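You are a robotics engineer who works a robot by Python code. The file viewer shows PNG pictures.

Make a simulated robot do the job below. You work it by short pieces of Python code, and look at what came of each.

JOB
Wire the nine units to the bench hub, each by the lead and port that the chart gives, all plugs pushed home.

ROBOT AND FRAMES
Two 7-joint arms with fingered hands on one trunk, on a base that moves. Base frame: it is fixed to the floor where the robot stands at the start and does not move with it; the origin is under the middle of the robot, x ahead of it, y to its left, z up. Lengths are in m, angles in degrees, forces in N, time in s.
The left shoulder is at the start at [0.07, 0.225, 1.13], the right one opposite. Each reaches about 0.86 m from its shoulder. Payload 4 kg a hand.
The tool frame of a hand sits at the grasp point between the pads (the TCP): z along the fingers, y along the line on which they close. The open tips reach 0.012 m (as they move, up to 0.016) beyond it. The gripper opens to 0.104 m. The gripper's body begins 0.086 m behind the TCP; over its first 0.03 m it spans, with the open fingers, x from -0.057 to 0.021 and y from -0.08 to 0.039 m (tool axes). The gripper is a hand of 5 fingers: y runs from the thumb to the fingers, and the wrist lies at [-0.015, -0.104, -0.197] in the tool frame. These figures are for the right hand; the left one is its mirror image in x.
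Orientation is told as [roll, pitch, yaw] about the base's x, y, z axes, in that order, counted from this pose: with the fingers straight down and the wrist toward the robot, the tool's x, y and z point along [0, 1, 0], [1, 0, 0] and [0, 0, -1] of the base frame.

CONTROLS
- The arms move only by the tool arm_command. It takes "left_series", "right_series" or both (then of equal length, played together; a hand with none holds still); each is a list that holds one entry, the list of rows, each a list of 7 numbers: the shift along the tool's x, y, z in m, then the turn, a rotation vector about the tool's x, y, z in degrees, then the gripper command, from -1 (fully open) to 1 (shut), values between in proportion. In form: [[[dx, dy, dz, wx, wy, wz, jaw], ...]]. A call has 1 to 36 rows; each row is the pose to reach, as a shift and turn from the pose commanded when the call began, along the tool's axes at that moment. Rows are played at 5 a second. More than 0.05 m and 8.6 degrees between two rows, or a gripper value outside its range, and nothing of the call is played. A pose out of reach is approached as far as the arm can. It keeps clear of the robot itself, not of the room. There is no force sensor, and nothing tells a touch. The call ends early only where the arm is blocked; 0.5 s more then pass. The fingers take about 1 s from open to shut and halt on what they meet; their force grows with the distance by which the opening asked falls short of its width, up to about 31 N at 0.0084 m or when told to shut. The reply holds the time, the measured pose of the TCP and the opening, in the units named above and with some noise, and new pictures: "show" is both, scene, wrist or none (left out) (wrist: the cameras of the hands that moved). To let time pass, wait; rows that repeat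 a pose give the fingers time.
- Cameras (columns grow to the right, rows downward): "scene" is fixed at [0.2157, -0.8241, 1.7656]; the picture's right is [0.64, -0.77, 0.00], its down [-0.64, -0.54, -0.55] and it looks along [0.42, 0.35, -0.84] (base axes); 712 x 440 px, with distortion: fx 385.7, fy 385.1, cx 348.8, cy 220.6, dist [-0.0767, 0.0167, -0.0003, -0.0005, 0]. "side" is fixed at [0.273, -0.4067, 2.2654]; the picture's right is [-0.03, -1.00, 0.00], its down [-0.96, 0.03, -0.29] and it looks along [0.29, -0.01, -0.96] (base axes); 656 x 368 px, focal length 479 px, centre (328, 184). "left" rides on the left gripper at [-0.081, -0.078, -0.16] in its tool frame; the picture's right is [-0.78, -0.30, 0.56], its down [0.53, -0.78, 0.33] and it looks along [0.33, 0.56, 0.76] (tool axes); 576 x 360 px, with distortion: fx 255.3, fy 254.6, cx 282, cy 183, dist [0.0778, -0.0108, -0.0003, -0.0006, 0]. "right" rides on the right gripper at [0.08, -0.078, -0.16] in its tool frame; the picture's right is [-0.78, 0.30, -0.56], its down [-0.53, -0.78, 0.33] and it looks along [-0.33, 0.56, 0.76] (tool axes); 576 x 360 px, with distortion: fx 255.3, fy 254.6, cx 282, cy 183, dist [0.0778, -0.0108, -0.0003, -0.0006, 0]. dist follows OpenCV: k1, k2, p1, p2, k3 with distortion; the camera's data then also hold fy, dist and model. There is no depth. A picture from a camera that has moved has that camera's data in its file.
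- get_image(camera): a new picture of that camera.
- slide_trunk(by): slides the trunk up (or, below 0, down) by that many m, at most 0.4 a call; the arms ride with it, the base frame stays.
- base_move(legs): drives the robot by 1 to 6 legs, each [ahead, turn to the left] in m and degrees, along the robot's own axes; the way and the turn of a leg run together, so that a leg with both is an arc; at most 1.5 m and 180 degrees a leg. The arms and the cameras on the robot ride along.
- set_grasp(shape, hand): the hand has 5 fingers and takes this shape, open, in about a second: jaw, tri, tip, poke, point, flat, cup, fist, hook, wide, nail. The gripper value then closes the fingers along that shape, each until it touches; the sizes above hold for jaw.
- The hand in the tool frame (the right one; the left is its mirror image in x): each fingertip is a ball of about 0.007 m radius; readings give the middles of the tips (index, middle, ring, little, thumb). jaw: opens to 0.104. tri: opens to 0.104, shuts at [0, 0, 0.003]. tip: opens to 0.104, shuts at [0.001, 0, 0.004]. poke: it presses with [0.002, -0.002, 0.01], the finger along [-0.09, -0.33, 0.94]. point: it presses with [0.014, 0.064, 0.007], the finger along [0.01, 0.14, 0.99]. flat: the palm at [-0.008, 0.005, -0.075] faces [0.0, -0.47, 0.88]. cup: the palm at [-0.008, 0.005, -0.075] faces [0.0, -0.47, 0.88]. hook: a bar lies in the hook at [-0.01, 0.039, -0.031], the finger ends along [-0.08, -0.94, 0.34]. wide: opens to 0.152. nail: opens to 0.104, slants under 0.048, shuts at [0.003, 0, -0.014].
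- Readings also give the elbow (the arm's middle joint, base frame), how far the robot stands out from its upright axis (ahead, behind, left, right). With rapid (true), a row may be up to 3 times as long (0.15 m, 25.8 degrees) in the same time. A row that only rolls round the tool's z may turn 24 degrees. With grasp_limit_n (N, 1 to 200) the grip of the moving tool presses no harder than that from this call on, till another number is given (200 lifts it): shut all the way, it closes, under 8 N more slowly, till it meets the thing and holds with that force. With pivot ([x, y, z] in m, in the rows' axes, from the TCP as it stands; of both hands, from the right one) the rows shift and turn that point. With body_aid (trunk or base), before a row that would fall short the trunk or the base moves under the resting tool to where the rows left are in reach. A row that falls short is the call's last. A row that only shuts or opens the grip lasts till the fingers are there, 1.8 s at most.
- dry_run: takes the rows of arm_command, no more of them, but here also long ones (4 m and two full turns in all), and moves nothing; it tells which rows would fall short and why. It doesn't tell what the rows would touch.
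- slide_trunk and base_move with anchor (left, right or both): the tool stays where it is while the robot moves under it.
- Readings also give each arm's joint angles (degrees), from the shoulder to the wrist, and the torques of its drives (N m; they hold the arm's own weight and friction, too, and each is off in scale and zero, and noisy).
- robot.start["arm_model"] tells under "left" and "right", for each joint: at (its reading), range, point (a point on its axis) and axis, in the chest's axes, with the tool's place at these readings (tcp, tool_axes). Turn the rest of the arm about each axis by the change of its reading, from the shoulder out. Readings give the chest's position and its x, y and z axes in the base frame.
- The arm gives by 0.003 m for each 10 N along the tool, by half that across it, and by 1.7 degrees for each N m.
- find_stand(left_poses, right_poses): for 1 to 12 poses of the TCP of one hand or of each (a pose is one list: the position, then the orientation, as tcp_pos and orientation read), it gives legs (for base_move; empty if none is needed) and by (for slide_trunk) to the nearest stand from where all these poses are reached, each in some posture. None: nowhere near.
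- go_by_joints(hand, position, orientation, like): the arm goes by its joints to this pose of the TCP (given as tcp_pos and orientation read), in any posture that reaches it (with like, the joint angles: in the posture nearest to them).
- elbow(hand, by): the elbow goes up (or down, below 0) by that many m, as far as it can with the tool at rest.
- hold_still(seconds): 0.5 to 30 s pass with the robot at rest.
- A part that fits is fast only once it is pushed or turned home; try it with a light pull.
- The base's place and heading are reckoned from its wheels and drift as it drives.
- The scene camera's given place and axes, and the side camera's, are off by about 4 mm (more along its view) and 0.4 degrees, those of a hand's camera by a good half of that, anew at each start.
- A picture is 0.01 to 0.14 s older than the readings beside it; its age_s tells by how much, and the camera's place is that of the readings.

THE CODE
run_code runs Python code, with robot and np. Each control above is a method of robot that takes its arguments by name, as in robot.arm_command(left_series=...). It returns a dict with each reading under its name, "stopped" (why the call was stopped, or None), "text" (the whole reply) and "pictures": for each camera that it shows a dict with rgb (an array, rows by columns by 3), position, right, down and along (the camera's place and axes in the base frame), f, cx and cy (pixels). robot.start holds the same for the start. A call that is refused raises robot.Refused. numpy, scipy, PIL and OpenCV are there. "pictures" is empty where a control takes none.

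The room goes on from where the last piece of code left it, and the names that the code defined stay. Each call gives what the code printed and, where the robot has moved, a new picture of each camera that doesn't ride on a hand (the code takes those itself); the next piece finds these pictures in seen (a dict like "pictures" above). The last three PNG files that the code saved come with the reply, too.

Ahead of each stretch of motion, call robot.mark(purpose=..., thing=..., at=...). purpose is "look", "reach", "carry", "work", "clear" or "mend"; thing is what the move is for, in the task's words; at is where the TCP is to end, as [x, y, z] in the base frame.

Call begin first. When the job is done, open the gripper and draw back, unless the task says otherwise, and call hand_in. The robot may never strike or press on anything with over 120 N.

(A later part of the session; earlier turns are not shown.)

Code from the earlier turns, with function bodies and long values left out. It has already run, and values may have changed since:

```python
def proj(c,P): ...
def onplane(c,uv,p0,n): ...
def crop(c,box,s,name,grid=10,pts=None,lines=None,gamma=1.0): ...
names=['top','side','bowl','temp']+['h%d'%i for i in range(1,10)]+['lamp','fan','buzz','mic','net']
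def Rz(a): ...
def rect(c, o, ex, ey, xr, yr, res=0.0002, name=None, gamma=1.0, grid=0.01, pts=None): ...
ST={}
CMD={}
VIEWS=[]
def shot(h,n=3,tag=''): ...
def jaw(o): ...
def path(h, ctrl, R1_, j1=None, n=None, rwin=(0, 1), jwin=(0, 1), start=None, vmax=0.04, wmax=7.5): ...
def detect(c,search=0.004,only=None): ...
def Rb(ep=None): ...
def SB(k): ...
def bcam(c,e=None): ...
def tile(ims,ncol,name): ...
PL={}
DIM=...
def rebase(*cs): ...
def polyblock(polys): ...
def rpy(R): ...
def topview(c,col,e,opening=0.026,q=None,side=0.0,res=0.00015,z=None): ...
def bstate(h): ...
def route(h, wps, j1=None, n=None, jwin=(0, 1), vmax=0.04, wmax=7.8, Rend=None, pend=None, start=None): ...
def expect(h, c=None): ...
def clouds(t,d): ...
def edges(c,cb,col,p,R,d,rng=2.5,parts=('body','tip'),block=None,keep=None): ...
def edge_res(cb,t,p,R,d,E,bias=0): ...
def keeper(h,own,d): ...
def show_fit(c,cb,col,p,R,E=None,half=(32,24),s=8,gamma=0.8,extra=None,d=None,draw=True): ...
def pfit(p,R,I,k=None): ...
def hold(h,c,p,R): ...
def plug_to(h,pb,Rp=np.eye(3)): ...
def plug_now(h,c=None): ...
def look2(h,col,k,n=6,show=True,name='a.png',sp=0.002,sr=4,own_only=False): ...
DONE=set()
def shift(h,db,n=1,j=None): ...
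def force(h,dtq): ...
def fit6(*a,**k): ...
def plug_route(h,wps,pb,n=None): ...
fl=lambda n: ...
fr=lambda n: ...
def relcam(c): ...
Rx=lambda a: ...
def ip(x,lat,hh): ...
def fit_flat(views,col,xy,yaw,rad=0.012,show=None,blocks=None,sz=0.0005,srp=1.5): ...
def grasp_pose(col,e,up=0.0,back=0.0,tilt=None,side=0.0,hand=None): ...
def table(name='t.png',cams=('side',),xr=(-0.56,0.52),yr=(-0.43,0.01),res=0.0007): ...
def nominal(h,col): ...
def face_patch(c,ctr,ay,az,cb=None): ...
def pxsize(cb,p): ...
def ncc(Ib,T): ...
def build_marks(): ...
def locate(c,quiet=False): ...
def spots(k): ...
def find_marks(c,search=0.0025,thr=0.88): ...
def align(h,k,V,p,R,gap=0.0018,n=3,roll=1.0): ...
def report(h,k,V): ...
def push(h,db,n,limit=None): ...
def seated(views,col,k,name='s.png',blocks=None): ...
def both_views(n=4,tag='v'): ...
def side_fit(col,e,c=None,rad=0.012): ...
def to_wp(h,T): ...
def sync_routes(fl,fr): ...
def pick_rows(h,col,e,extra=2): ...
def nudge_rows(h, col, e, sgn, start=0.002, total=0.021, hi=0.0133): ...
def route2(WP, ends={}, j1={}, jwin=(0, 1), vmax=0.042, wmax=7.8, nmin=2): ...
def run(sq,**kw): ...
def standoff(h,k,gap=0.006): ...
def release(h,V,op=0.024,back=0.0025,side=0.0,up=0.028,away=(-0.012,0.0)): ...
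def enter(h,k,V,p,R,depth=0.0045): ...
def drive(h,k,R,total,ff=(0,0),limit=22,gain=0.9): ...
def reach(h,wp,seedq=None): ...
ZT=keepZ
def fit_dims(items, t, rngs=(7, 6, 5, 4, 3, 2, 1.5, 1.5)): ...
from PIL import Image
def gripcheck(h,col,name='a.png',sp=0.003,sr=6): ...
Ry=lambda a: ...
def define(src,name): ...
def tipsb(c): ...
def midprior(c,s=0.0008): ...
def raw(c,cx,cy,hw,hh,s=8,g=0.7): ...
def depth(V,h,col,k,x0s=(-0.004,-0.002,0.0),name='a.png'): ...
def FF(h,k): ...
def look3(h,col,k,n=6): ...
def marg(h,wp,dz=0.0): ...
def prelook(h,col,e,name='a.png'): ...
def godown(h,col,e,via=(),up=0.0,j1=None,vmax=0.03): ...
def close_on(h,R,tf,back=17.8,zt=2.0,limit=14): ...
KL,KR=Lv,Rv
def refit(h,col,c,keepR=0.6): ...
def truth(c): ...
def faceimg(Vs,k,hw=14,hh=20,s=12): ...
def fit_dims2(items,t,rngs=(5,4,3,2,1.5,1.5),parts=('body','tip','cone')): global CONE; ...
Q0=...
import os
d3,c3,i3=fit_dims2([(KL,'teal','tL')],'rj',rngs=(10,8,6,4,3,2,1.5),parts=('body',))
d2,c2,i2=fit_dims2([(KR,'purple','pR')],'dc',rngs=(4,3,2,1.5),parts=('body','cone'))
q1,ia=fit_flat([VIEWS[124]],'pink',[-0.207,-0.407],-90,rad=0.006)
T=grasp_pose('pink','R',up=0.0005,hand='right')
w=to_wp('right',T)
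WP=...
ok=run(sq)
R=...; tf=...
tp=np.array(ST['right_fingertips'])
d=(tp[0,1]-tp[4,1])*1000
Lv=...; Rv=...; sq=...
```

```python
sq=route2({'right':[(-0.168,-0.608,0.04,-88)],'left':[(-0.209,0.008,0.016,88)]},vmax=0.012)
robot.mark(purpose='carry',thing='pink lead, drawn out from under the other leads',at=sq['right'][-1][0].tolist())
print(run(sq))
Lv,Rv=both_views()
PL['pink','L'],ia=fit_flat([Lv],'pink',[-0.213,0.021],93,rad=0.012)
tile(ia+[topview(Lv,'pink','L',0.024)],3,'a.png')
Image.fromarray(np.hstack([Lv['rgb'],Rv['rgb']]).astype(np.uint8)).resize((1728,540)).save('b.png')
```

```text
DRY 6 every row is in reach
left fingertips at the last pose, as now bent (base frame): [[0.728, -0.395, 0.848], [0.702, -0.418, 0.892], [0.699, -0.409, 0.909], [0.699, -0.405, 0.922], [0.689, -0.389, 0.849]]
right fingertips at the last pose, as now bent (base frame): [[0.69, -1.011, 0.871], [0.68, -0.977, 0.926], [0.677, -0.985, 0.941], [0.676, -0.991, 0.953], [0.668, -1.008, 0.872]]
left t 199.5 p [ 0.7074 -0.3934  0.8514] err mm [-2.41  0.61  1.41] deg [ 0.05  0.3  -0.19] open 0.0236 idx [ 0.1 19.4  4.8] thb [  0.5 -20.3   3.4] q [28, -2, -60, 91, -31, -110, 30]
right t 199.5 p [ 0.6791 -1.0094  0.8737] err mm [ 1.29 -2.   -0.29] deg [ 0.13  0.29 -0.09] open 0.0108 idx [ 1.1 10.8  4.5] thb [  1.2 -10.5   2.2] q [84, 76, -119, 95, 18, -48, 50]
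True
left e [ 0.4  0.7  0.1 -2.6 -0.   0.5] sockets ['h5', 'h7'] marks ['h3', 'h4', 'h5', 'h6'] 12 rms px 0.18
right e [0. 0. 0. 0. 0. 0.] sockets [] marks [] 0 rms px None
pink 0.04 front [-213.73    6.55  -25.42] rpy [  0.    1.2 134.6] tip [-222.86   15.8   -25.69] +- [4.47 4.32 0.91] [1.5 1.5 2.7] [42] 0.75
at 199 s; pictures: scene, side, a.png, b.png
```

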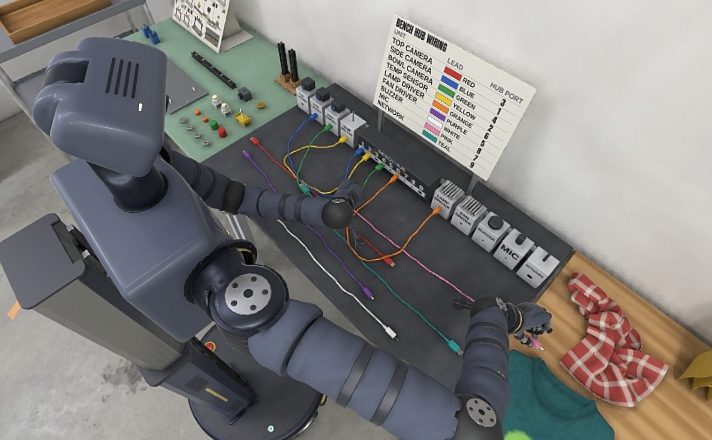

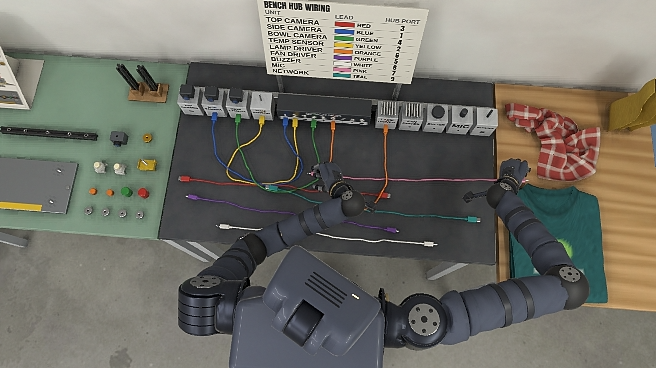

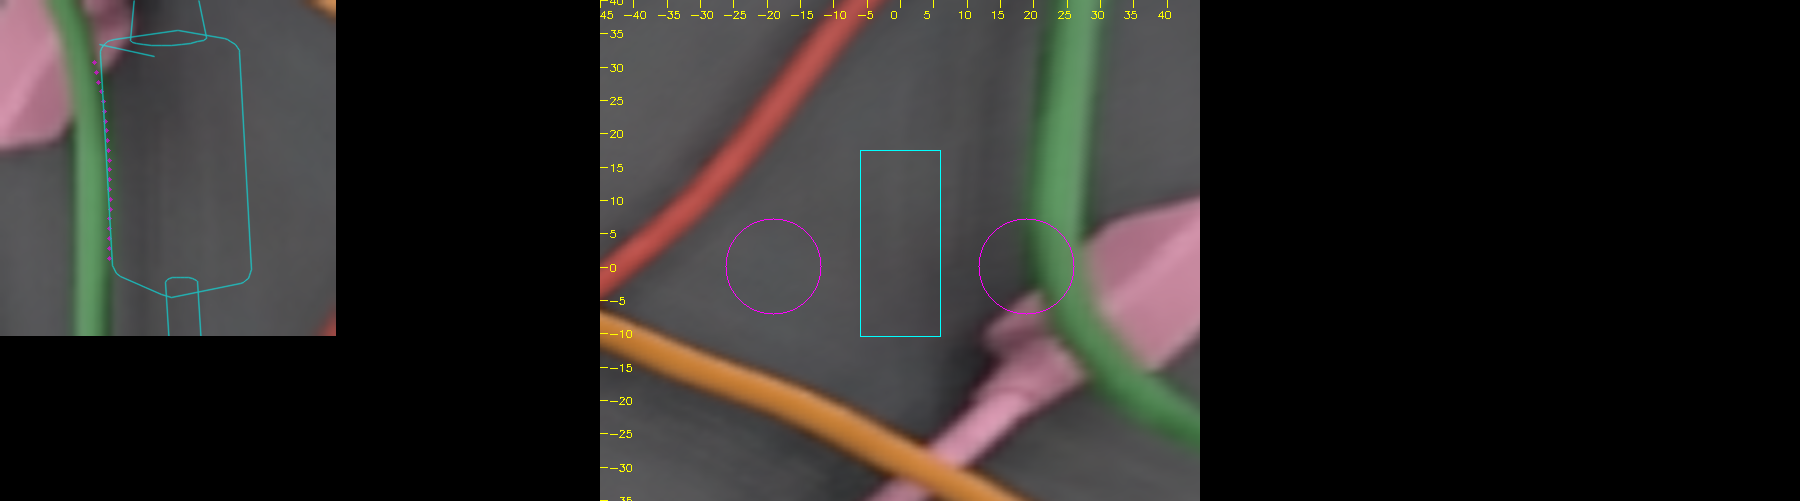

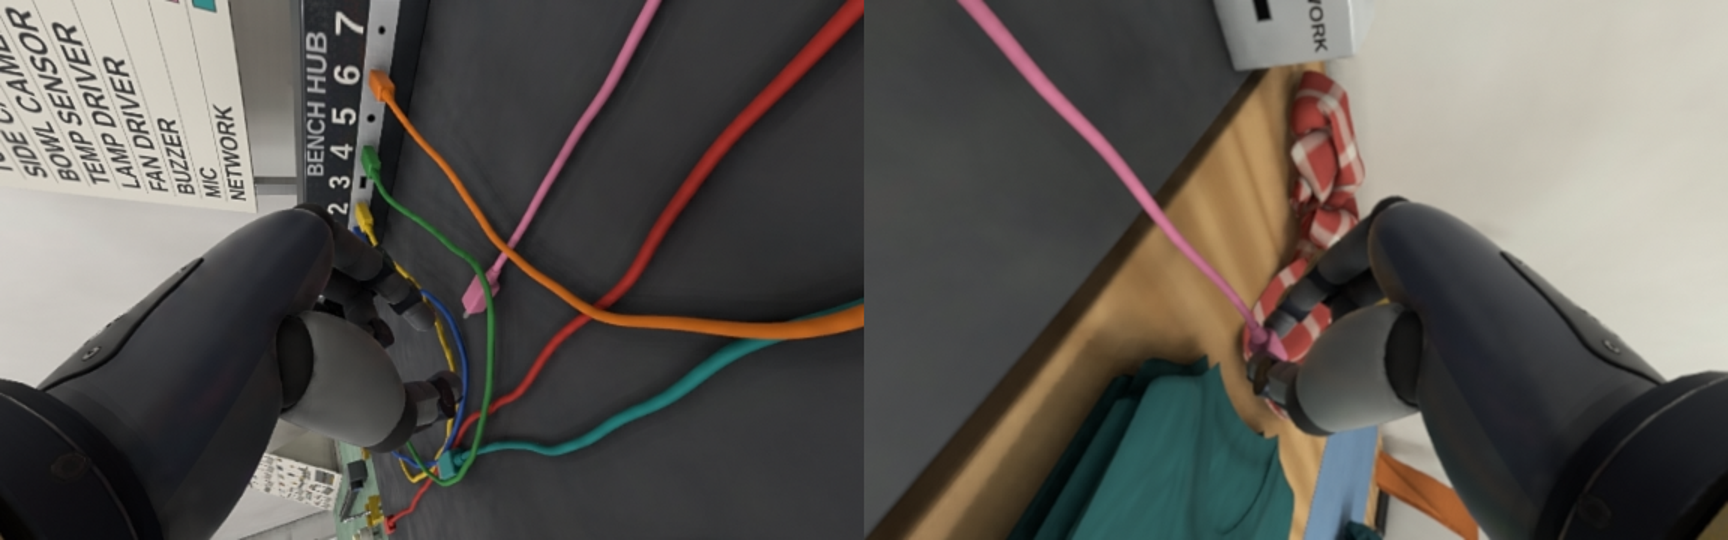

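```python
cb=bcam(Lv); o=onplane(cb,np.array([[313,204.]]),np.array([0,0,ZT+0.006]),np.array([0,0,1.]))[0]; print(o)
PL['pink','L'],ia=fit_flat([Lv],'pink',o[:2],88,rad=0.008)
im=rect(cb,[0,0,ZT+0.012],[0,-1,0],[1,0,0],(-0.13,0.12),(-0.29,-0.06),0.0004,gamma=0.7,grid=0.02)
tile(ia+[raw(Lv,325,190,35,35,8),im],3,'a.png')
c=table()
```

```text
[-0.1757  0.026  -0.025 ]
pink 0.69 front [-176.47   24.31  -25.4 ] rpy [-0.2  1.  84.9] tip [-175.31   37.25  -25.63] +- [0.55 0.75 0.5 ] [1.2 0.8 0.7] [75] 0.31
at 199 s; pictures: a.png, t.png
```

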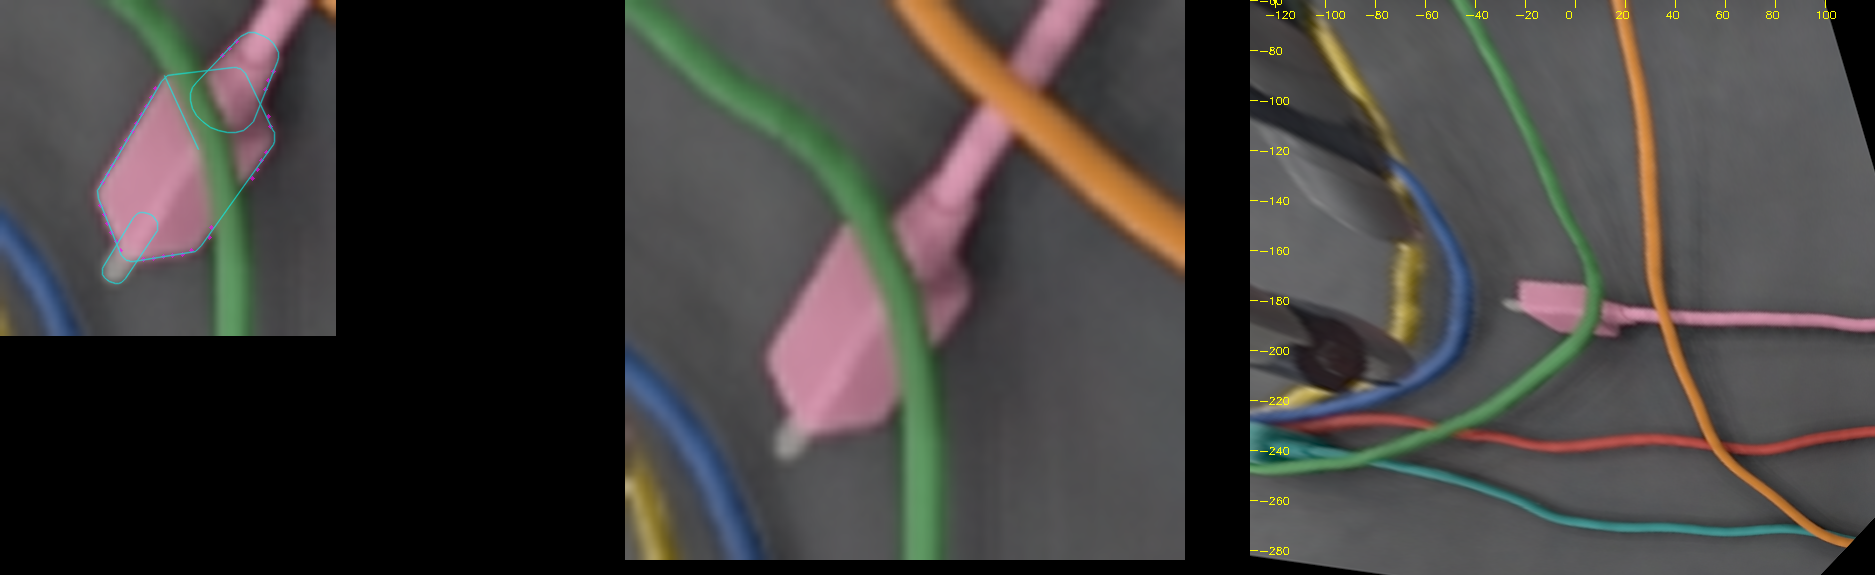

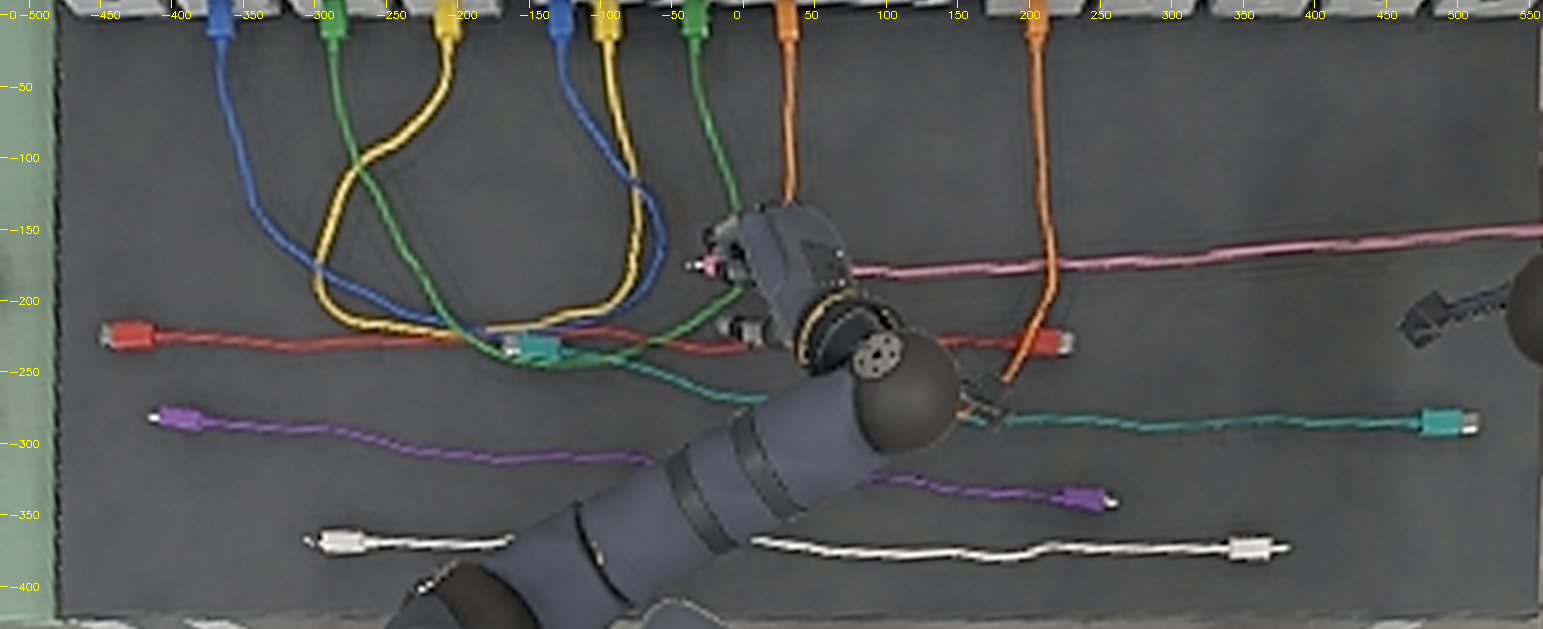

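```python
print(np.round((truth(Lv)[0]-CMD['left'][0])*1000,1))
sq=route('left',[(-0.1815,-0.0145,0.004,85),(-0.180,-0.0145,-0.0235,85)],vmax=0.014)
s0=CMD['left']; 
T=grasp_pose('pink','L',up=0.0008,hand='left',back=-0.001)
robot.mark(purpose='mend',thing='green cord hooked on the pink plug',at=T[0].tolist())
sq2=path('left',[T[0]],T[1],n=6,start=sq[-1])
print(run({'left':sq+sq2}))
Lv,p,R,tf=prelook('left','pink','L')
Image.fromarray(Lv['rgb'].astype(np.uint8)).resize((1152,720)).save('b.png')
```

```text
[-2.  -0.7  1.6]
DRY 13 every row is in reach
left fingertips at the last pose, as now bent (base frame): [[0.758, -0.4, 0.807], [0.731, -0.421, 0.852], [0.729, -0.413, 0.869], [0.729, -0.409, 0.881], [0.72, -0.392, 0.808]]
left t 202.5 p [ 0.74   -0.3991  0.8104] err mm [-0.54 -1.25  0.81] deg [ 0.24  0.15 -0.39] open 0.0244 idx [ 0.1 19.4  4.8] thb [  0.5 -20.3   3.4] q [39, 2, -74, 82, -14, -104, 44]
True
left e [ 0.3  0.4  0.9 -1.3 -1.1  0.1] sockets ['h5', 'h7'] marks ['h4', 'h5', 'h6'] 9 rms px 0.2
front [-176.82   27.08  -25.07] rpy [-0.7 -0.4 86.8] tip [-176.1    40.06  -24.99] +- [3.77 1.54 0.85] [2.9 1.4 5.7] [9] 0.41
hand off [-1.9 -2.3  1.8] tips in plug frame [[-21.0, -18.7, 1.3], [-20.1, 21.0, 3.2]]
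at 203 s; pictures: scene, side, a.png, b.png
```

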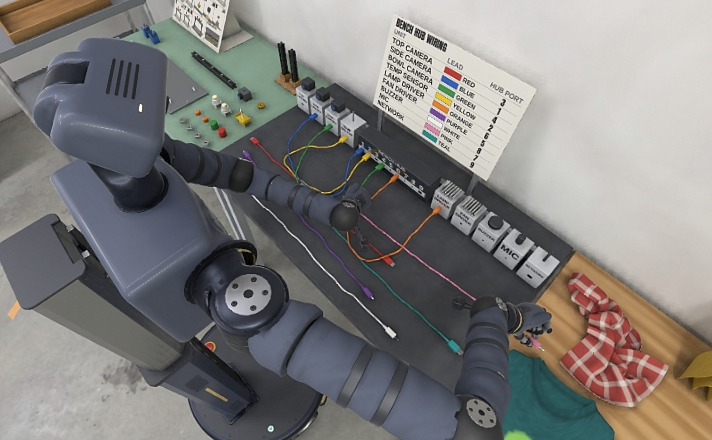

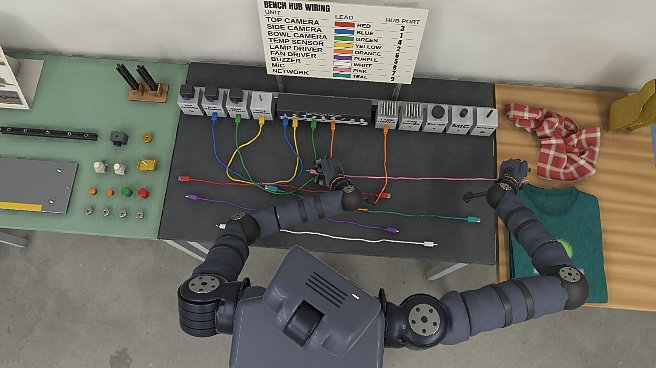

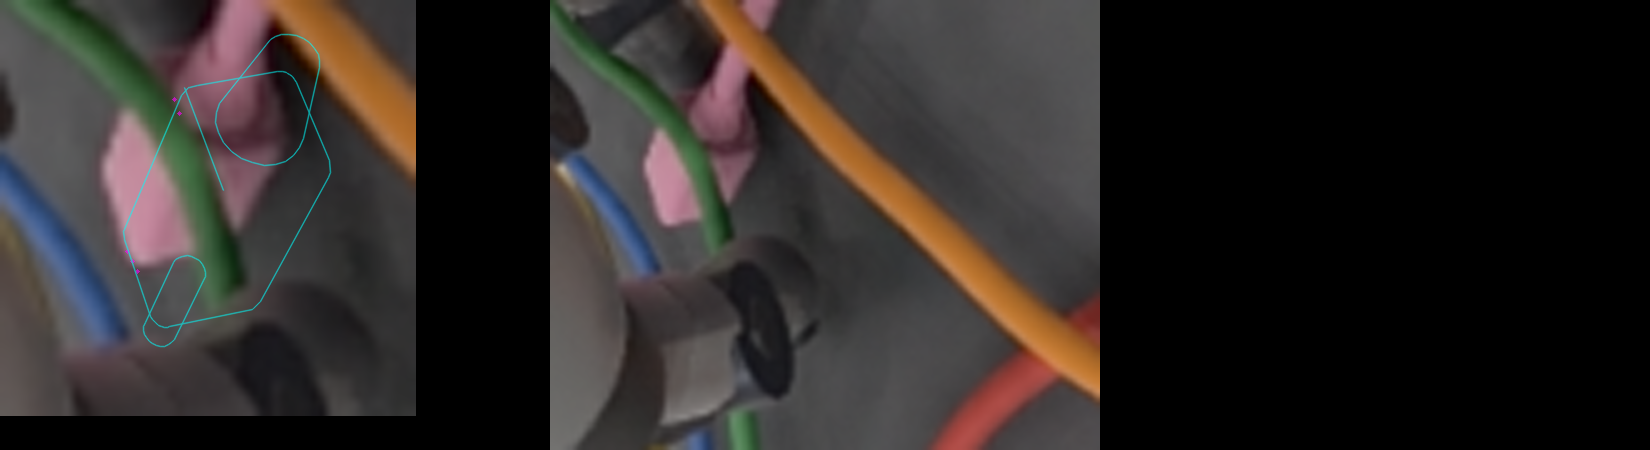

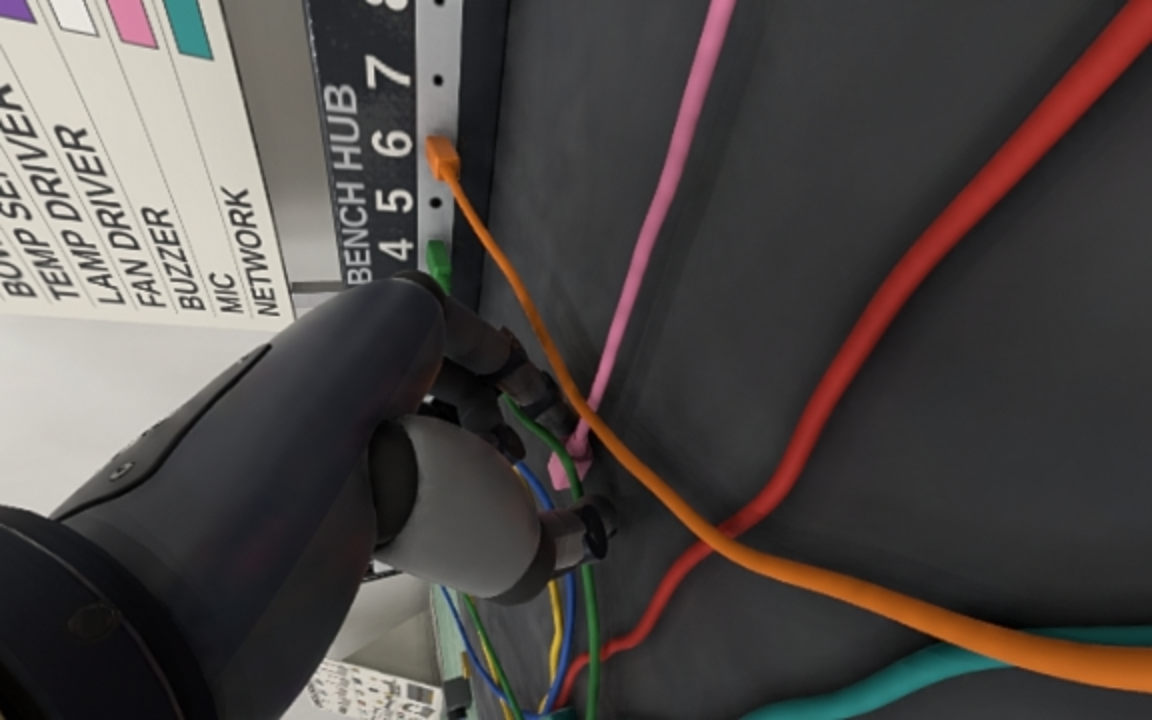

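```python
Lv=shot('left',10,'pre'); detect(Lv,0.003); [Lv['obs'].pop(k,None) for k in DONE]; locate(Lv)
ims=[]
for x,y,yw in[(-0.166,0.028,85),(-0.167,0.032,78)]:
    p,R,I=fit6([Lv],'pink',np.array([x,y,ZT+0.0056]),Rz(yw),sp=[0.004,0.004,0.0007],sr=[4,3,8],soff=0.2,rng0=3.5,iters=8); pfit(p,R,I)
    print(np.round((tipsb(Lv)-p)@R*1000,1).tolist())
    ims.append(show_fit(Lv,I['cbs'][0],'pink',p,R,I['E'][0],half=(26,26),s=8,gamma=0.7))
tile(ims,2,'a.png')
cb=bcam(Lv); tp=proj(cb,tipsb(Lv))
crop(Lv,(215,150,335,290),7,'b.png',grid=10,pts=tp,gamma=0.55)
sd_=shot('side',6); VIEWS.pop(); sc_=shot('scene',6); VIEWS.pop()
tile([raw(sd_,322,172,30,26,9),raw(sc_,350,210,30,26,9)],2,'c.png')
```

```text
left e [ 0.3  0.4  0.9 -1.3 -1.1  0.1] sockets ['h5', 'h7'] marks ['h4', 'h5', 'h6'] 9 rms px 0.2
front [-167.4    30.4   -26.57] rpy [-1.1  4.7 81. ] tip [-165.38   43.19  -27.64] +- [0.74 1.35 0.57] [2.1 1.  1. ] [56] 0.34
[[-23.9, -11.9, 0.7], [-27.1, 27.6, 2.6]]
front [-167.25   30.65  -26.67] rpy [-1.3  4.8 80.9] tip [-165.2    43.45  -27.75] +- [0.74 1.35 0.57] [2.  1.  0.9] [58] 0.31
[[-24.2, -11.9, 0.7], [-27.5, 27.7, 2.7]]
at 203 s; pictures: a.png, b.png, c.png
```

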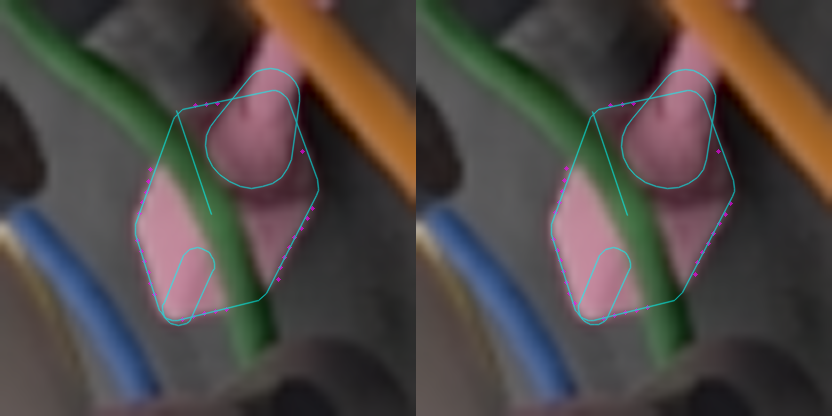

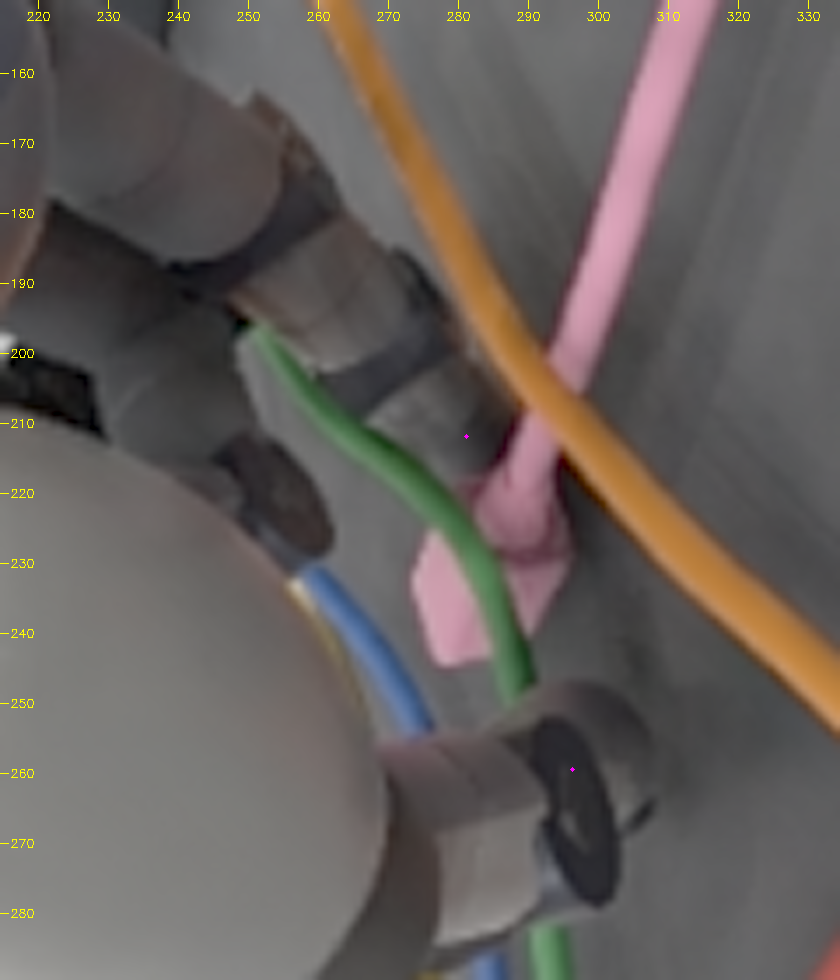

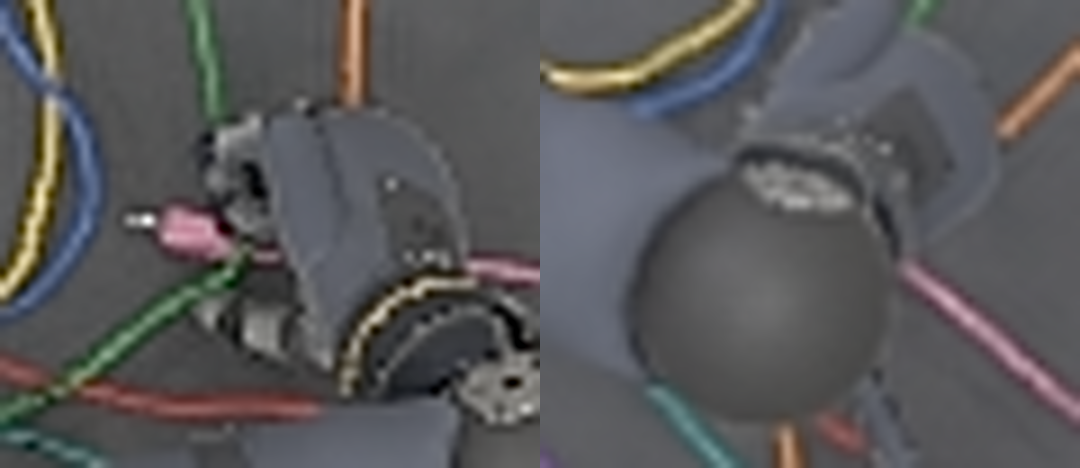

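```python
tf=(tipsb(Lv)-p)@R*1000; m=tf.mean(0); d=Rz(81)@np.array([-17.0-m[0],-m[1]+0.5,0])/1000; s=bstate('left'); print(d,s)
sq=route('left',[(s[0]+d[0],s[1]+d[1],s[2],82)],vmax=0.004,n=4,j1=jaw(0.0205))
print(run({'left':sq}))
PL['pink','L']=np.array([p[0],p[1],81.0])
Lv=shot('left',8,'pre'); detect(Lv,0.003); [Lv['obs'].pop(k,None) for k in DONE]; locate(Lv)
p,R,I=fit6([Lv],'pink',p,R,h='left',sp=[0.004,0.004,0.0007],sr=[4,3,8],soff=0.2,rng0=3.5,iters=8); pfit(p,R,I)
tf=(tipsb(Lv)-p)@R*1000; print(np.round(tf,1).tolist())
sd_=shot('side',6); VIEWS.pop()
tile([show_fit(Lv,I['cbs'][0],'pink',p,R,I['E'][0],half=(26,26),s=9,gamma=0.7),raw(Lv,280,225,45,48,5,0.55),raw(sd_,322,172,30,26,9)],3,'a.png')
```

```text
[0.0087 0.0076 0.    ] [-0.1779  0.0079 -0.0244 84.9    40.    ]
DRY 4 every row is in reach
left fingertips at the last pose, as now bent (base frame): [[0.768, -0.394, 0.807], [0.74, -0.415, 0.852], [0.738, -0.406, 0.869], [0.738, -0.402, 0.881], [0.73, -0.385, 0.808]]
left t 203.8 p [ 0.7487 -0.3911  0.8123] err mm [-1.27  0.28  2.71] deg [ 0.34  0.12 -0.09] open 0.0183 idx [-0.2 13.1  2.7] thb [ -0.2 -14.5   1.8] q [39, 4, -74, 83, -13, -102, 42]
True
left e [-0.2  0.8  0.1 -0.5 -0.3  0.2] sockets ['h5', 'h7'] marks ['h4', 'h5', 'h6'] 9 rms px 0.21
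front [-167.     28.71  -26.62] rpy [-1.1  4.6 83. ] tip [-165.42   41.57  -27.66] +- [4.5  2.3  1.69] [3.9 2.9 6.9] [7] 0.23
[[-14.9, -11.6, 2.8], [-15.1, 16.0, 4.1]]
at 204 s; pictures: scene, side, a.png
```

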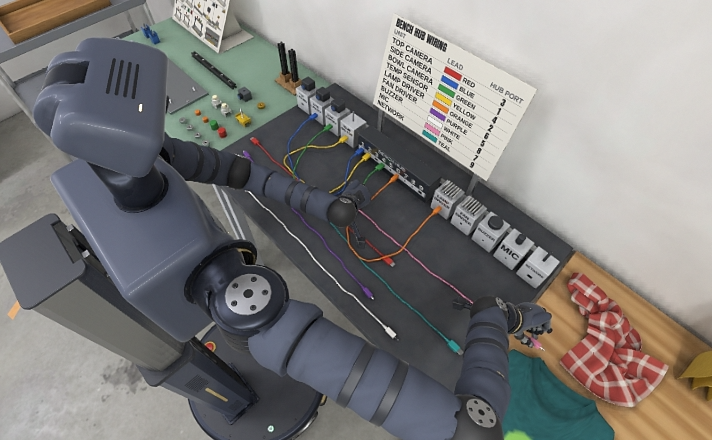

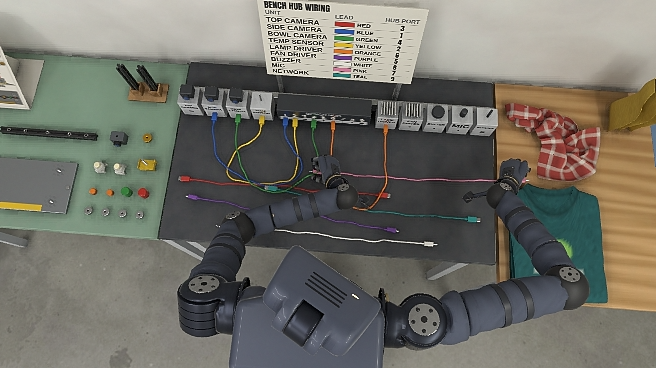

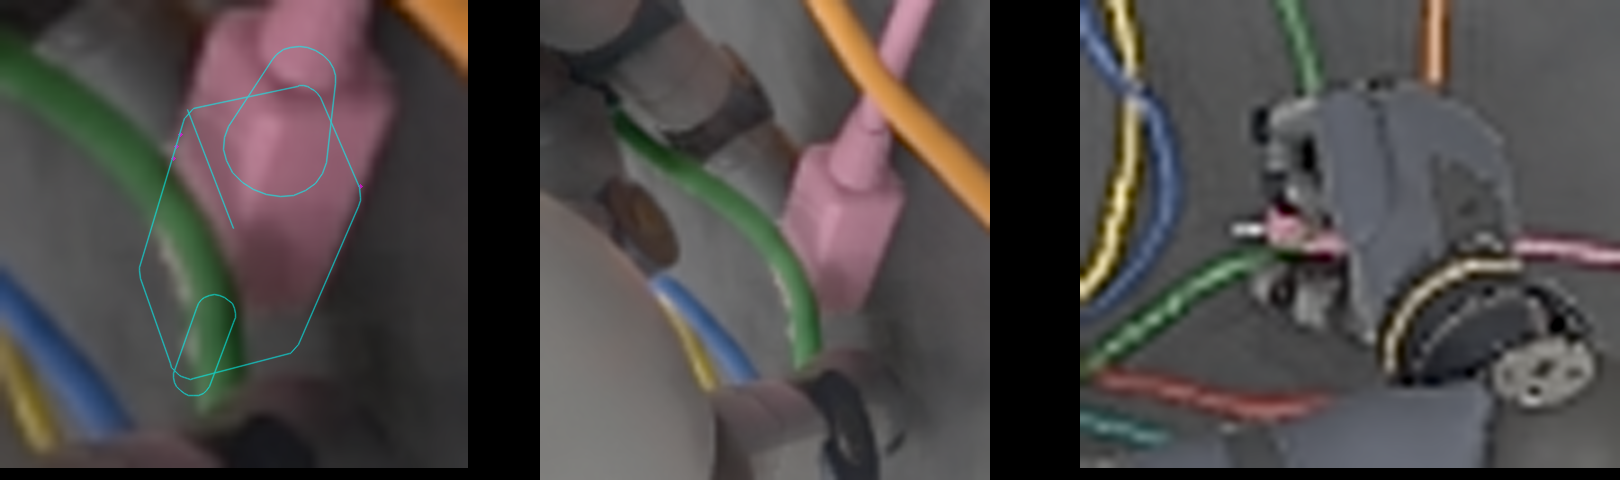

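```python
ims=[]
for x,y,yw in[(-0.170,0.015,85),(-0.169,0.012,88),(-0.170,0.019,83)]:
    p,R,I=fit6([Lv],'pink',np.array([x,y,ZT+0.0056]),Rz(yw),sp=[0.005,0.005,0.0005],sr=[3,2,8],soff=0.2,rng0=3.5,iters=8,blocks=[lambda q:(q[:,1]>222)&(q[:,0]<292-0.0*q[:,1])]); pfit(p,R,I)
    print(np.round((tipsb(Lv)-p)@R*1000,1).tolist())
    ims.append(show_fit(Lv,I['cbs'][0],'pink',p,R,I['E'][0],half=(26,26),s=8,gamma=0.7))
tile(ims,3,'a.png')
```

```text
front [-168.24   19.32  -25.77] rpy [ 1.   1.  88.9] tip [-167.99   32.31  -25.99] +- [1.1  0.89 0.86] [2.3 1.5 1.9] [75] 0.21
[[-6.4, -11.0, 3.5], [-3.7, 16.5, 3.8]]
front [-168.27   19.28  -25.73] rpy [ 1.   0.9 89. ] tip [-168.04   32.28  -25.95] +- [1.36 0.92 1.05] [2.3 1.8 2.3] [73] 0.24
[[-6.4, -11.0, 3.4], [-3.6, 16.5, 3.8]]
front [-168.18   19.41  -25.81] rpy [ 0.9  1.  88.9] tip [-167.94   32.41  -26.03] +- [1.1  0.89 0.86] [2.3 1.5 1.9] [75] 0.2
[[-6.5, -10.9, 3.5], [-3.8, 16.6, 3.9]]
at 204 s; pictures: a.png
```

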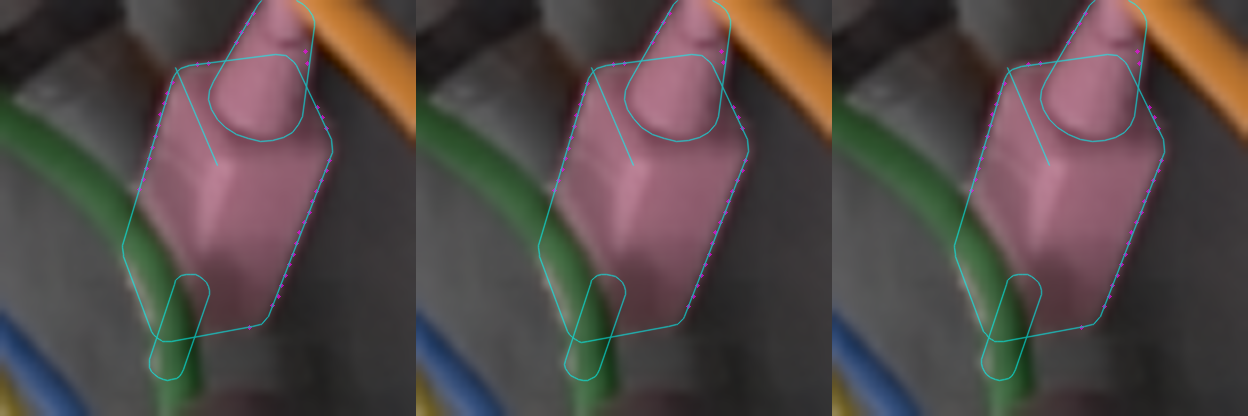

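```python
PL['pink','L']=np.array([-0.1682,0.0193,88.5]); s=bstate('left'); off=(truth(Lv)[0]-CMD['left'][0]); print(s,np.round(Rb().T@off*1000,1))
T=grasp_pose('pink','L',up=0.0003,hand='left',back=0.0005); w=to_wp('left',T)
a=route('left',[(s[0]+0.0015,s[1]+0.016,s[2]+0.0006,86)],vmax=0.005,n=4,j1=jaw(0.025),jwin=(0,0.3))
keep=CMD['left']; CMD['left']=list(a[-1])
b=route('left',[(w[0]+0.0012,w[1]+0.008,w[2]+0.002,88),(w[0]+0.001,w[1],w[2],88.5)],vmax=0.007,n=5); CMD['left']=keep
print(run({'left':a+b}))
robot.mark(purpose='reach',thing='pink lead, plug for hub port 7',at=T[0].tolist())
Lv,p,R,tf=prelook('left','pink','L')
sd_=shot('side',6); VIEWS.pop()
tile([raw(Lv,280,225,45,48,5,0.55),raw(sd_,322,172,30,26,9)],3,'b.png')
```

```text
[-0.1693  0.0154 -0.0244 82.     40.    ] [-1.8 -0.8  1.6]
DRY 9 every row is in reach
left fingertips at the last pose, as now bent (base frame): [[0.768, -0.406, 0.807], [0.741, -0.429, 0.851], [0.738, -0.422, 0.869], [0.739, -0.417, 0.881], [0.73, -0.401, 0.808]]
left t 206.6 p [ 0.7483 -0.406   0.8114] err mm [-1.76 -0.44  2.31] deg [-0.   -0.   -0.59] open 0.0222 idx [-1.3 13.6  2.2] thb [  0.9 -14.4   2. ] q [40, -1, -72, 77, -14, -104, 45]
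True
left e [-0.5  0.7  0.7 -1.7 -1.   0.4] sockets ['h5', 'h7'] marks ['h4', 'h5', 'h6'] 9 rms px 0.22
front [-167.23   17.87  -25.43] rpy [ 0.6 -0.1 87.8] tip [-166.74   30.86  -25.41] +- [0.85 1.28 0.59] [2.8 0.9 1. ] [27] 0.2
hand off [-2.6 -1.2  1.8] tips in plug frame [[-19.2, -12.2, 2.6], [-17.8, 15.8, 3.9]]
at 207 s; pictures: scene, side, a.png, b.png
```

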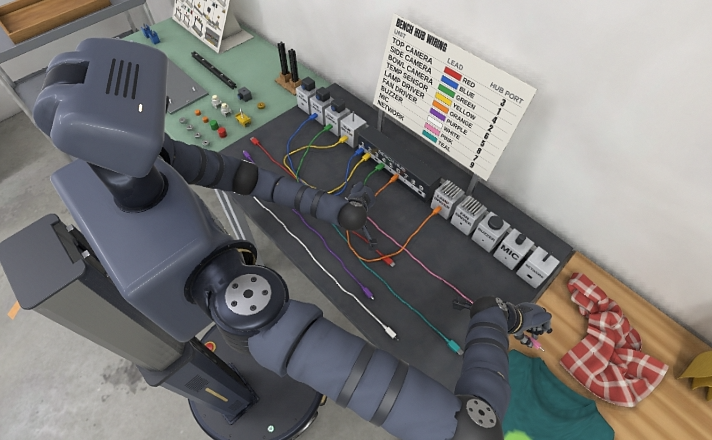

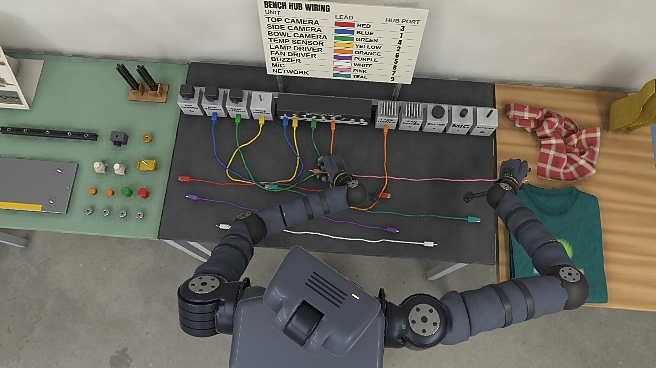

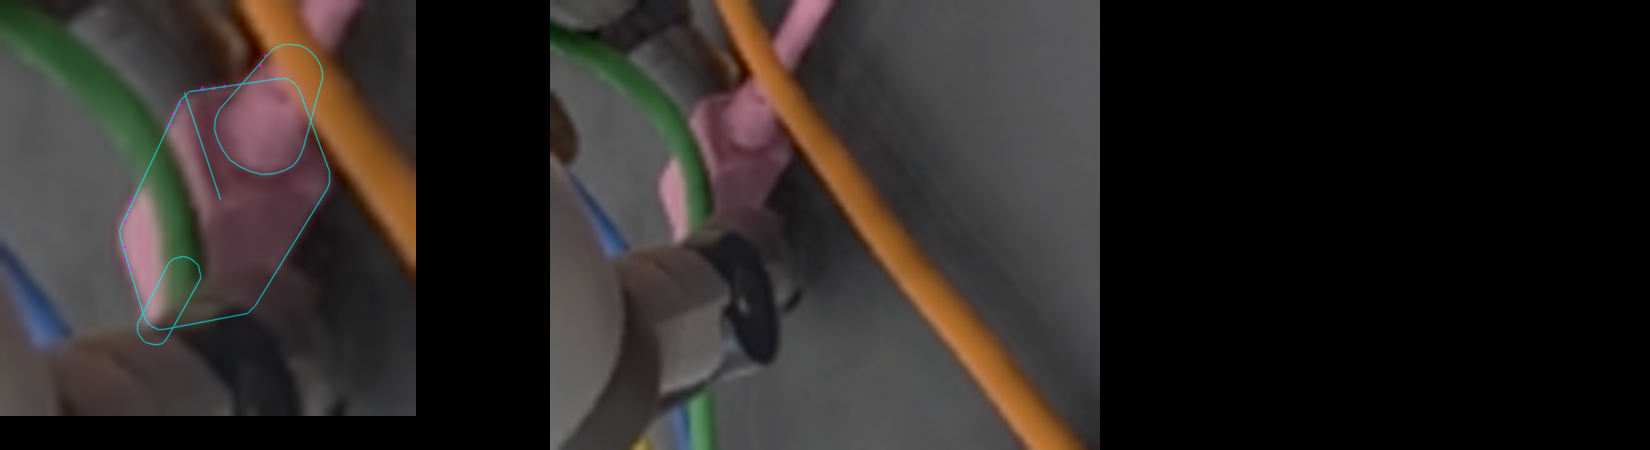

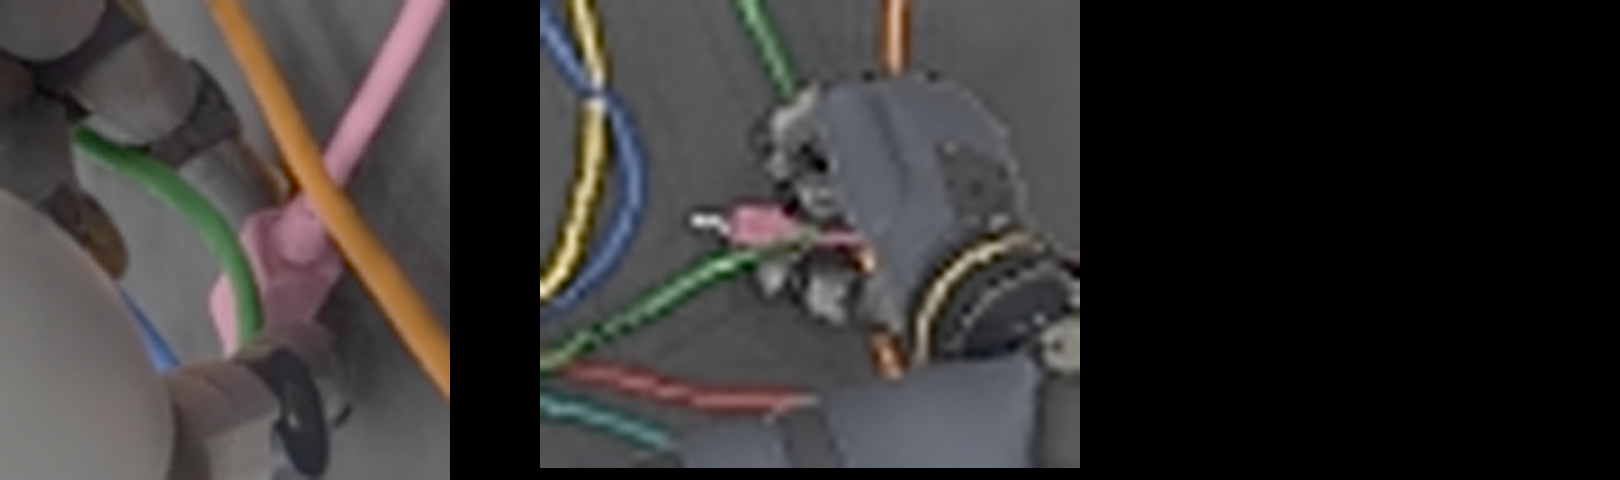

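```python
close_on('left',R,tf,back=18.5,zt=2.0)
tp=np.array(ST['left_fingertips']); d=(tp[0,1]-tp[4,1])*1000; print('tips',d)
s=bstate('left'); r=bstate('right'); print(s,r)
if d>20.5:
    WP={'left':[(s[0]-0.002,s[1]-0.001,-0.008,88,36),(-0.195,0.0,0.035,86,22),(-0.24,0.012,0.06,85,26)],
        'right':[(-0.172,-0.607,0.043,-88),(-0.20,-0.607,0.055,-89),(-0.243,-0.597,0.063,-90)]}
    sq=route2(WP,vmax=0.02)
    print(max(np.linalg.norm(np.array(to_wp('left',a))[:3]-np.array(to_wp('right',b))[:3]) for a,b in zip(sq['left'],sq['right'])))
    robot.mark(purpose='carry',thing='pink lead, out from under the green and orange leads',at=sq['left'][-1][0].tolist())
    ok=run(sq); print(ok)
    if ok:
        Lv,Rv=both_views()
        Image.fromarray(np.hstack([Lv['rgb'],Rv['rgb']]).astype(np.uint8)).resize((1728,540)).save('b.png')
        c=table()
```

```text
left t 207.9 p [ 0.7501 -0.407   0.8114] err mm [-1.73 -1.15  3.54] deg [-0.04 -0.3  -0.59] open 0.006 idx [-0.1 13.3  4.1] thb [  1.1 -10.7   3.7] q [40, -1, -72, 76, -15, -104, 45]
tips 24.0
[-0.1659  0.0012 -0.0261 88.5    40.    ] [ -0.168  -0.608   0.04  -88.     40.   ]
0.611374611069219
DRY 7 every row is in reach
left fingertips at the last pose, as now bent (base frame): [[0.689, -0.391, 0.889], [0.673, -0.399, 0.944], [0.671, -0.388, 0.959], [0.672, -0.381, 0.97], [0.669, -0.382, 0.893]]
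right fingertips at the last pose, as now bent (base frame): [[0.617, -0.992, 0.894], [0.608, -0.958, 0.949], [0.604, -0.965, 0.964], [0.604, -0.971, 0.976], [0.594, -0.989, 0.895]]
left t 210.7 p [ 0.6773 -0.3862  0.8953] err mm [-2.25 -0.48  1.01] deg [-0.13  0.33 -0.09] open 0.0034 idx [-2.5 11.   5.1] thb [  1.6 -11.    3.1] q [27, 5, -58, 111, -20, -114, 32]
right t 210.7 p [ 0.6063 -0.9891  0.8983] err mm [ 1.6  -1.48  1.31] deg [0.21 0.08 0.21] open 0.0093 idx [ 1.1 10.8  4.5] thb [  1.2 -11.8   3.3] q [85, 88, -118, 111, 14, -55, 49]
True
left e [-0.7  0.2 -0.6 -1.5  1.1  1. ] sockets ['h3', 'h5', 'h7', 'h8'] marks ['h1', 'h3', 'h4', 'h5', 'h6'] 13 rms px 0.16
right e [0. 0. 0. 0. 0. 0.] sockets [] marks [] 0 rms px None
at 211 s; pictures: scene, side, b.png, t.png
```

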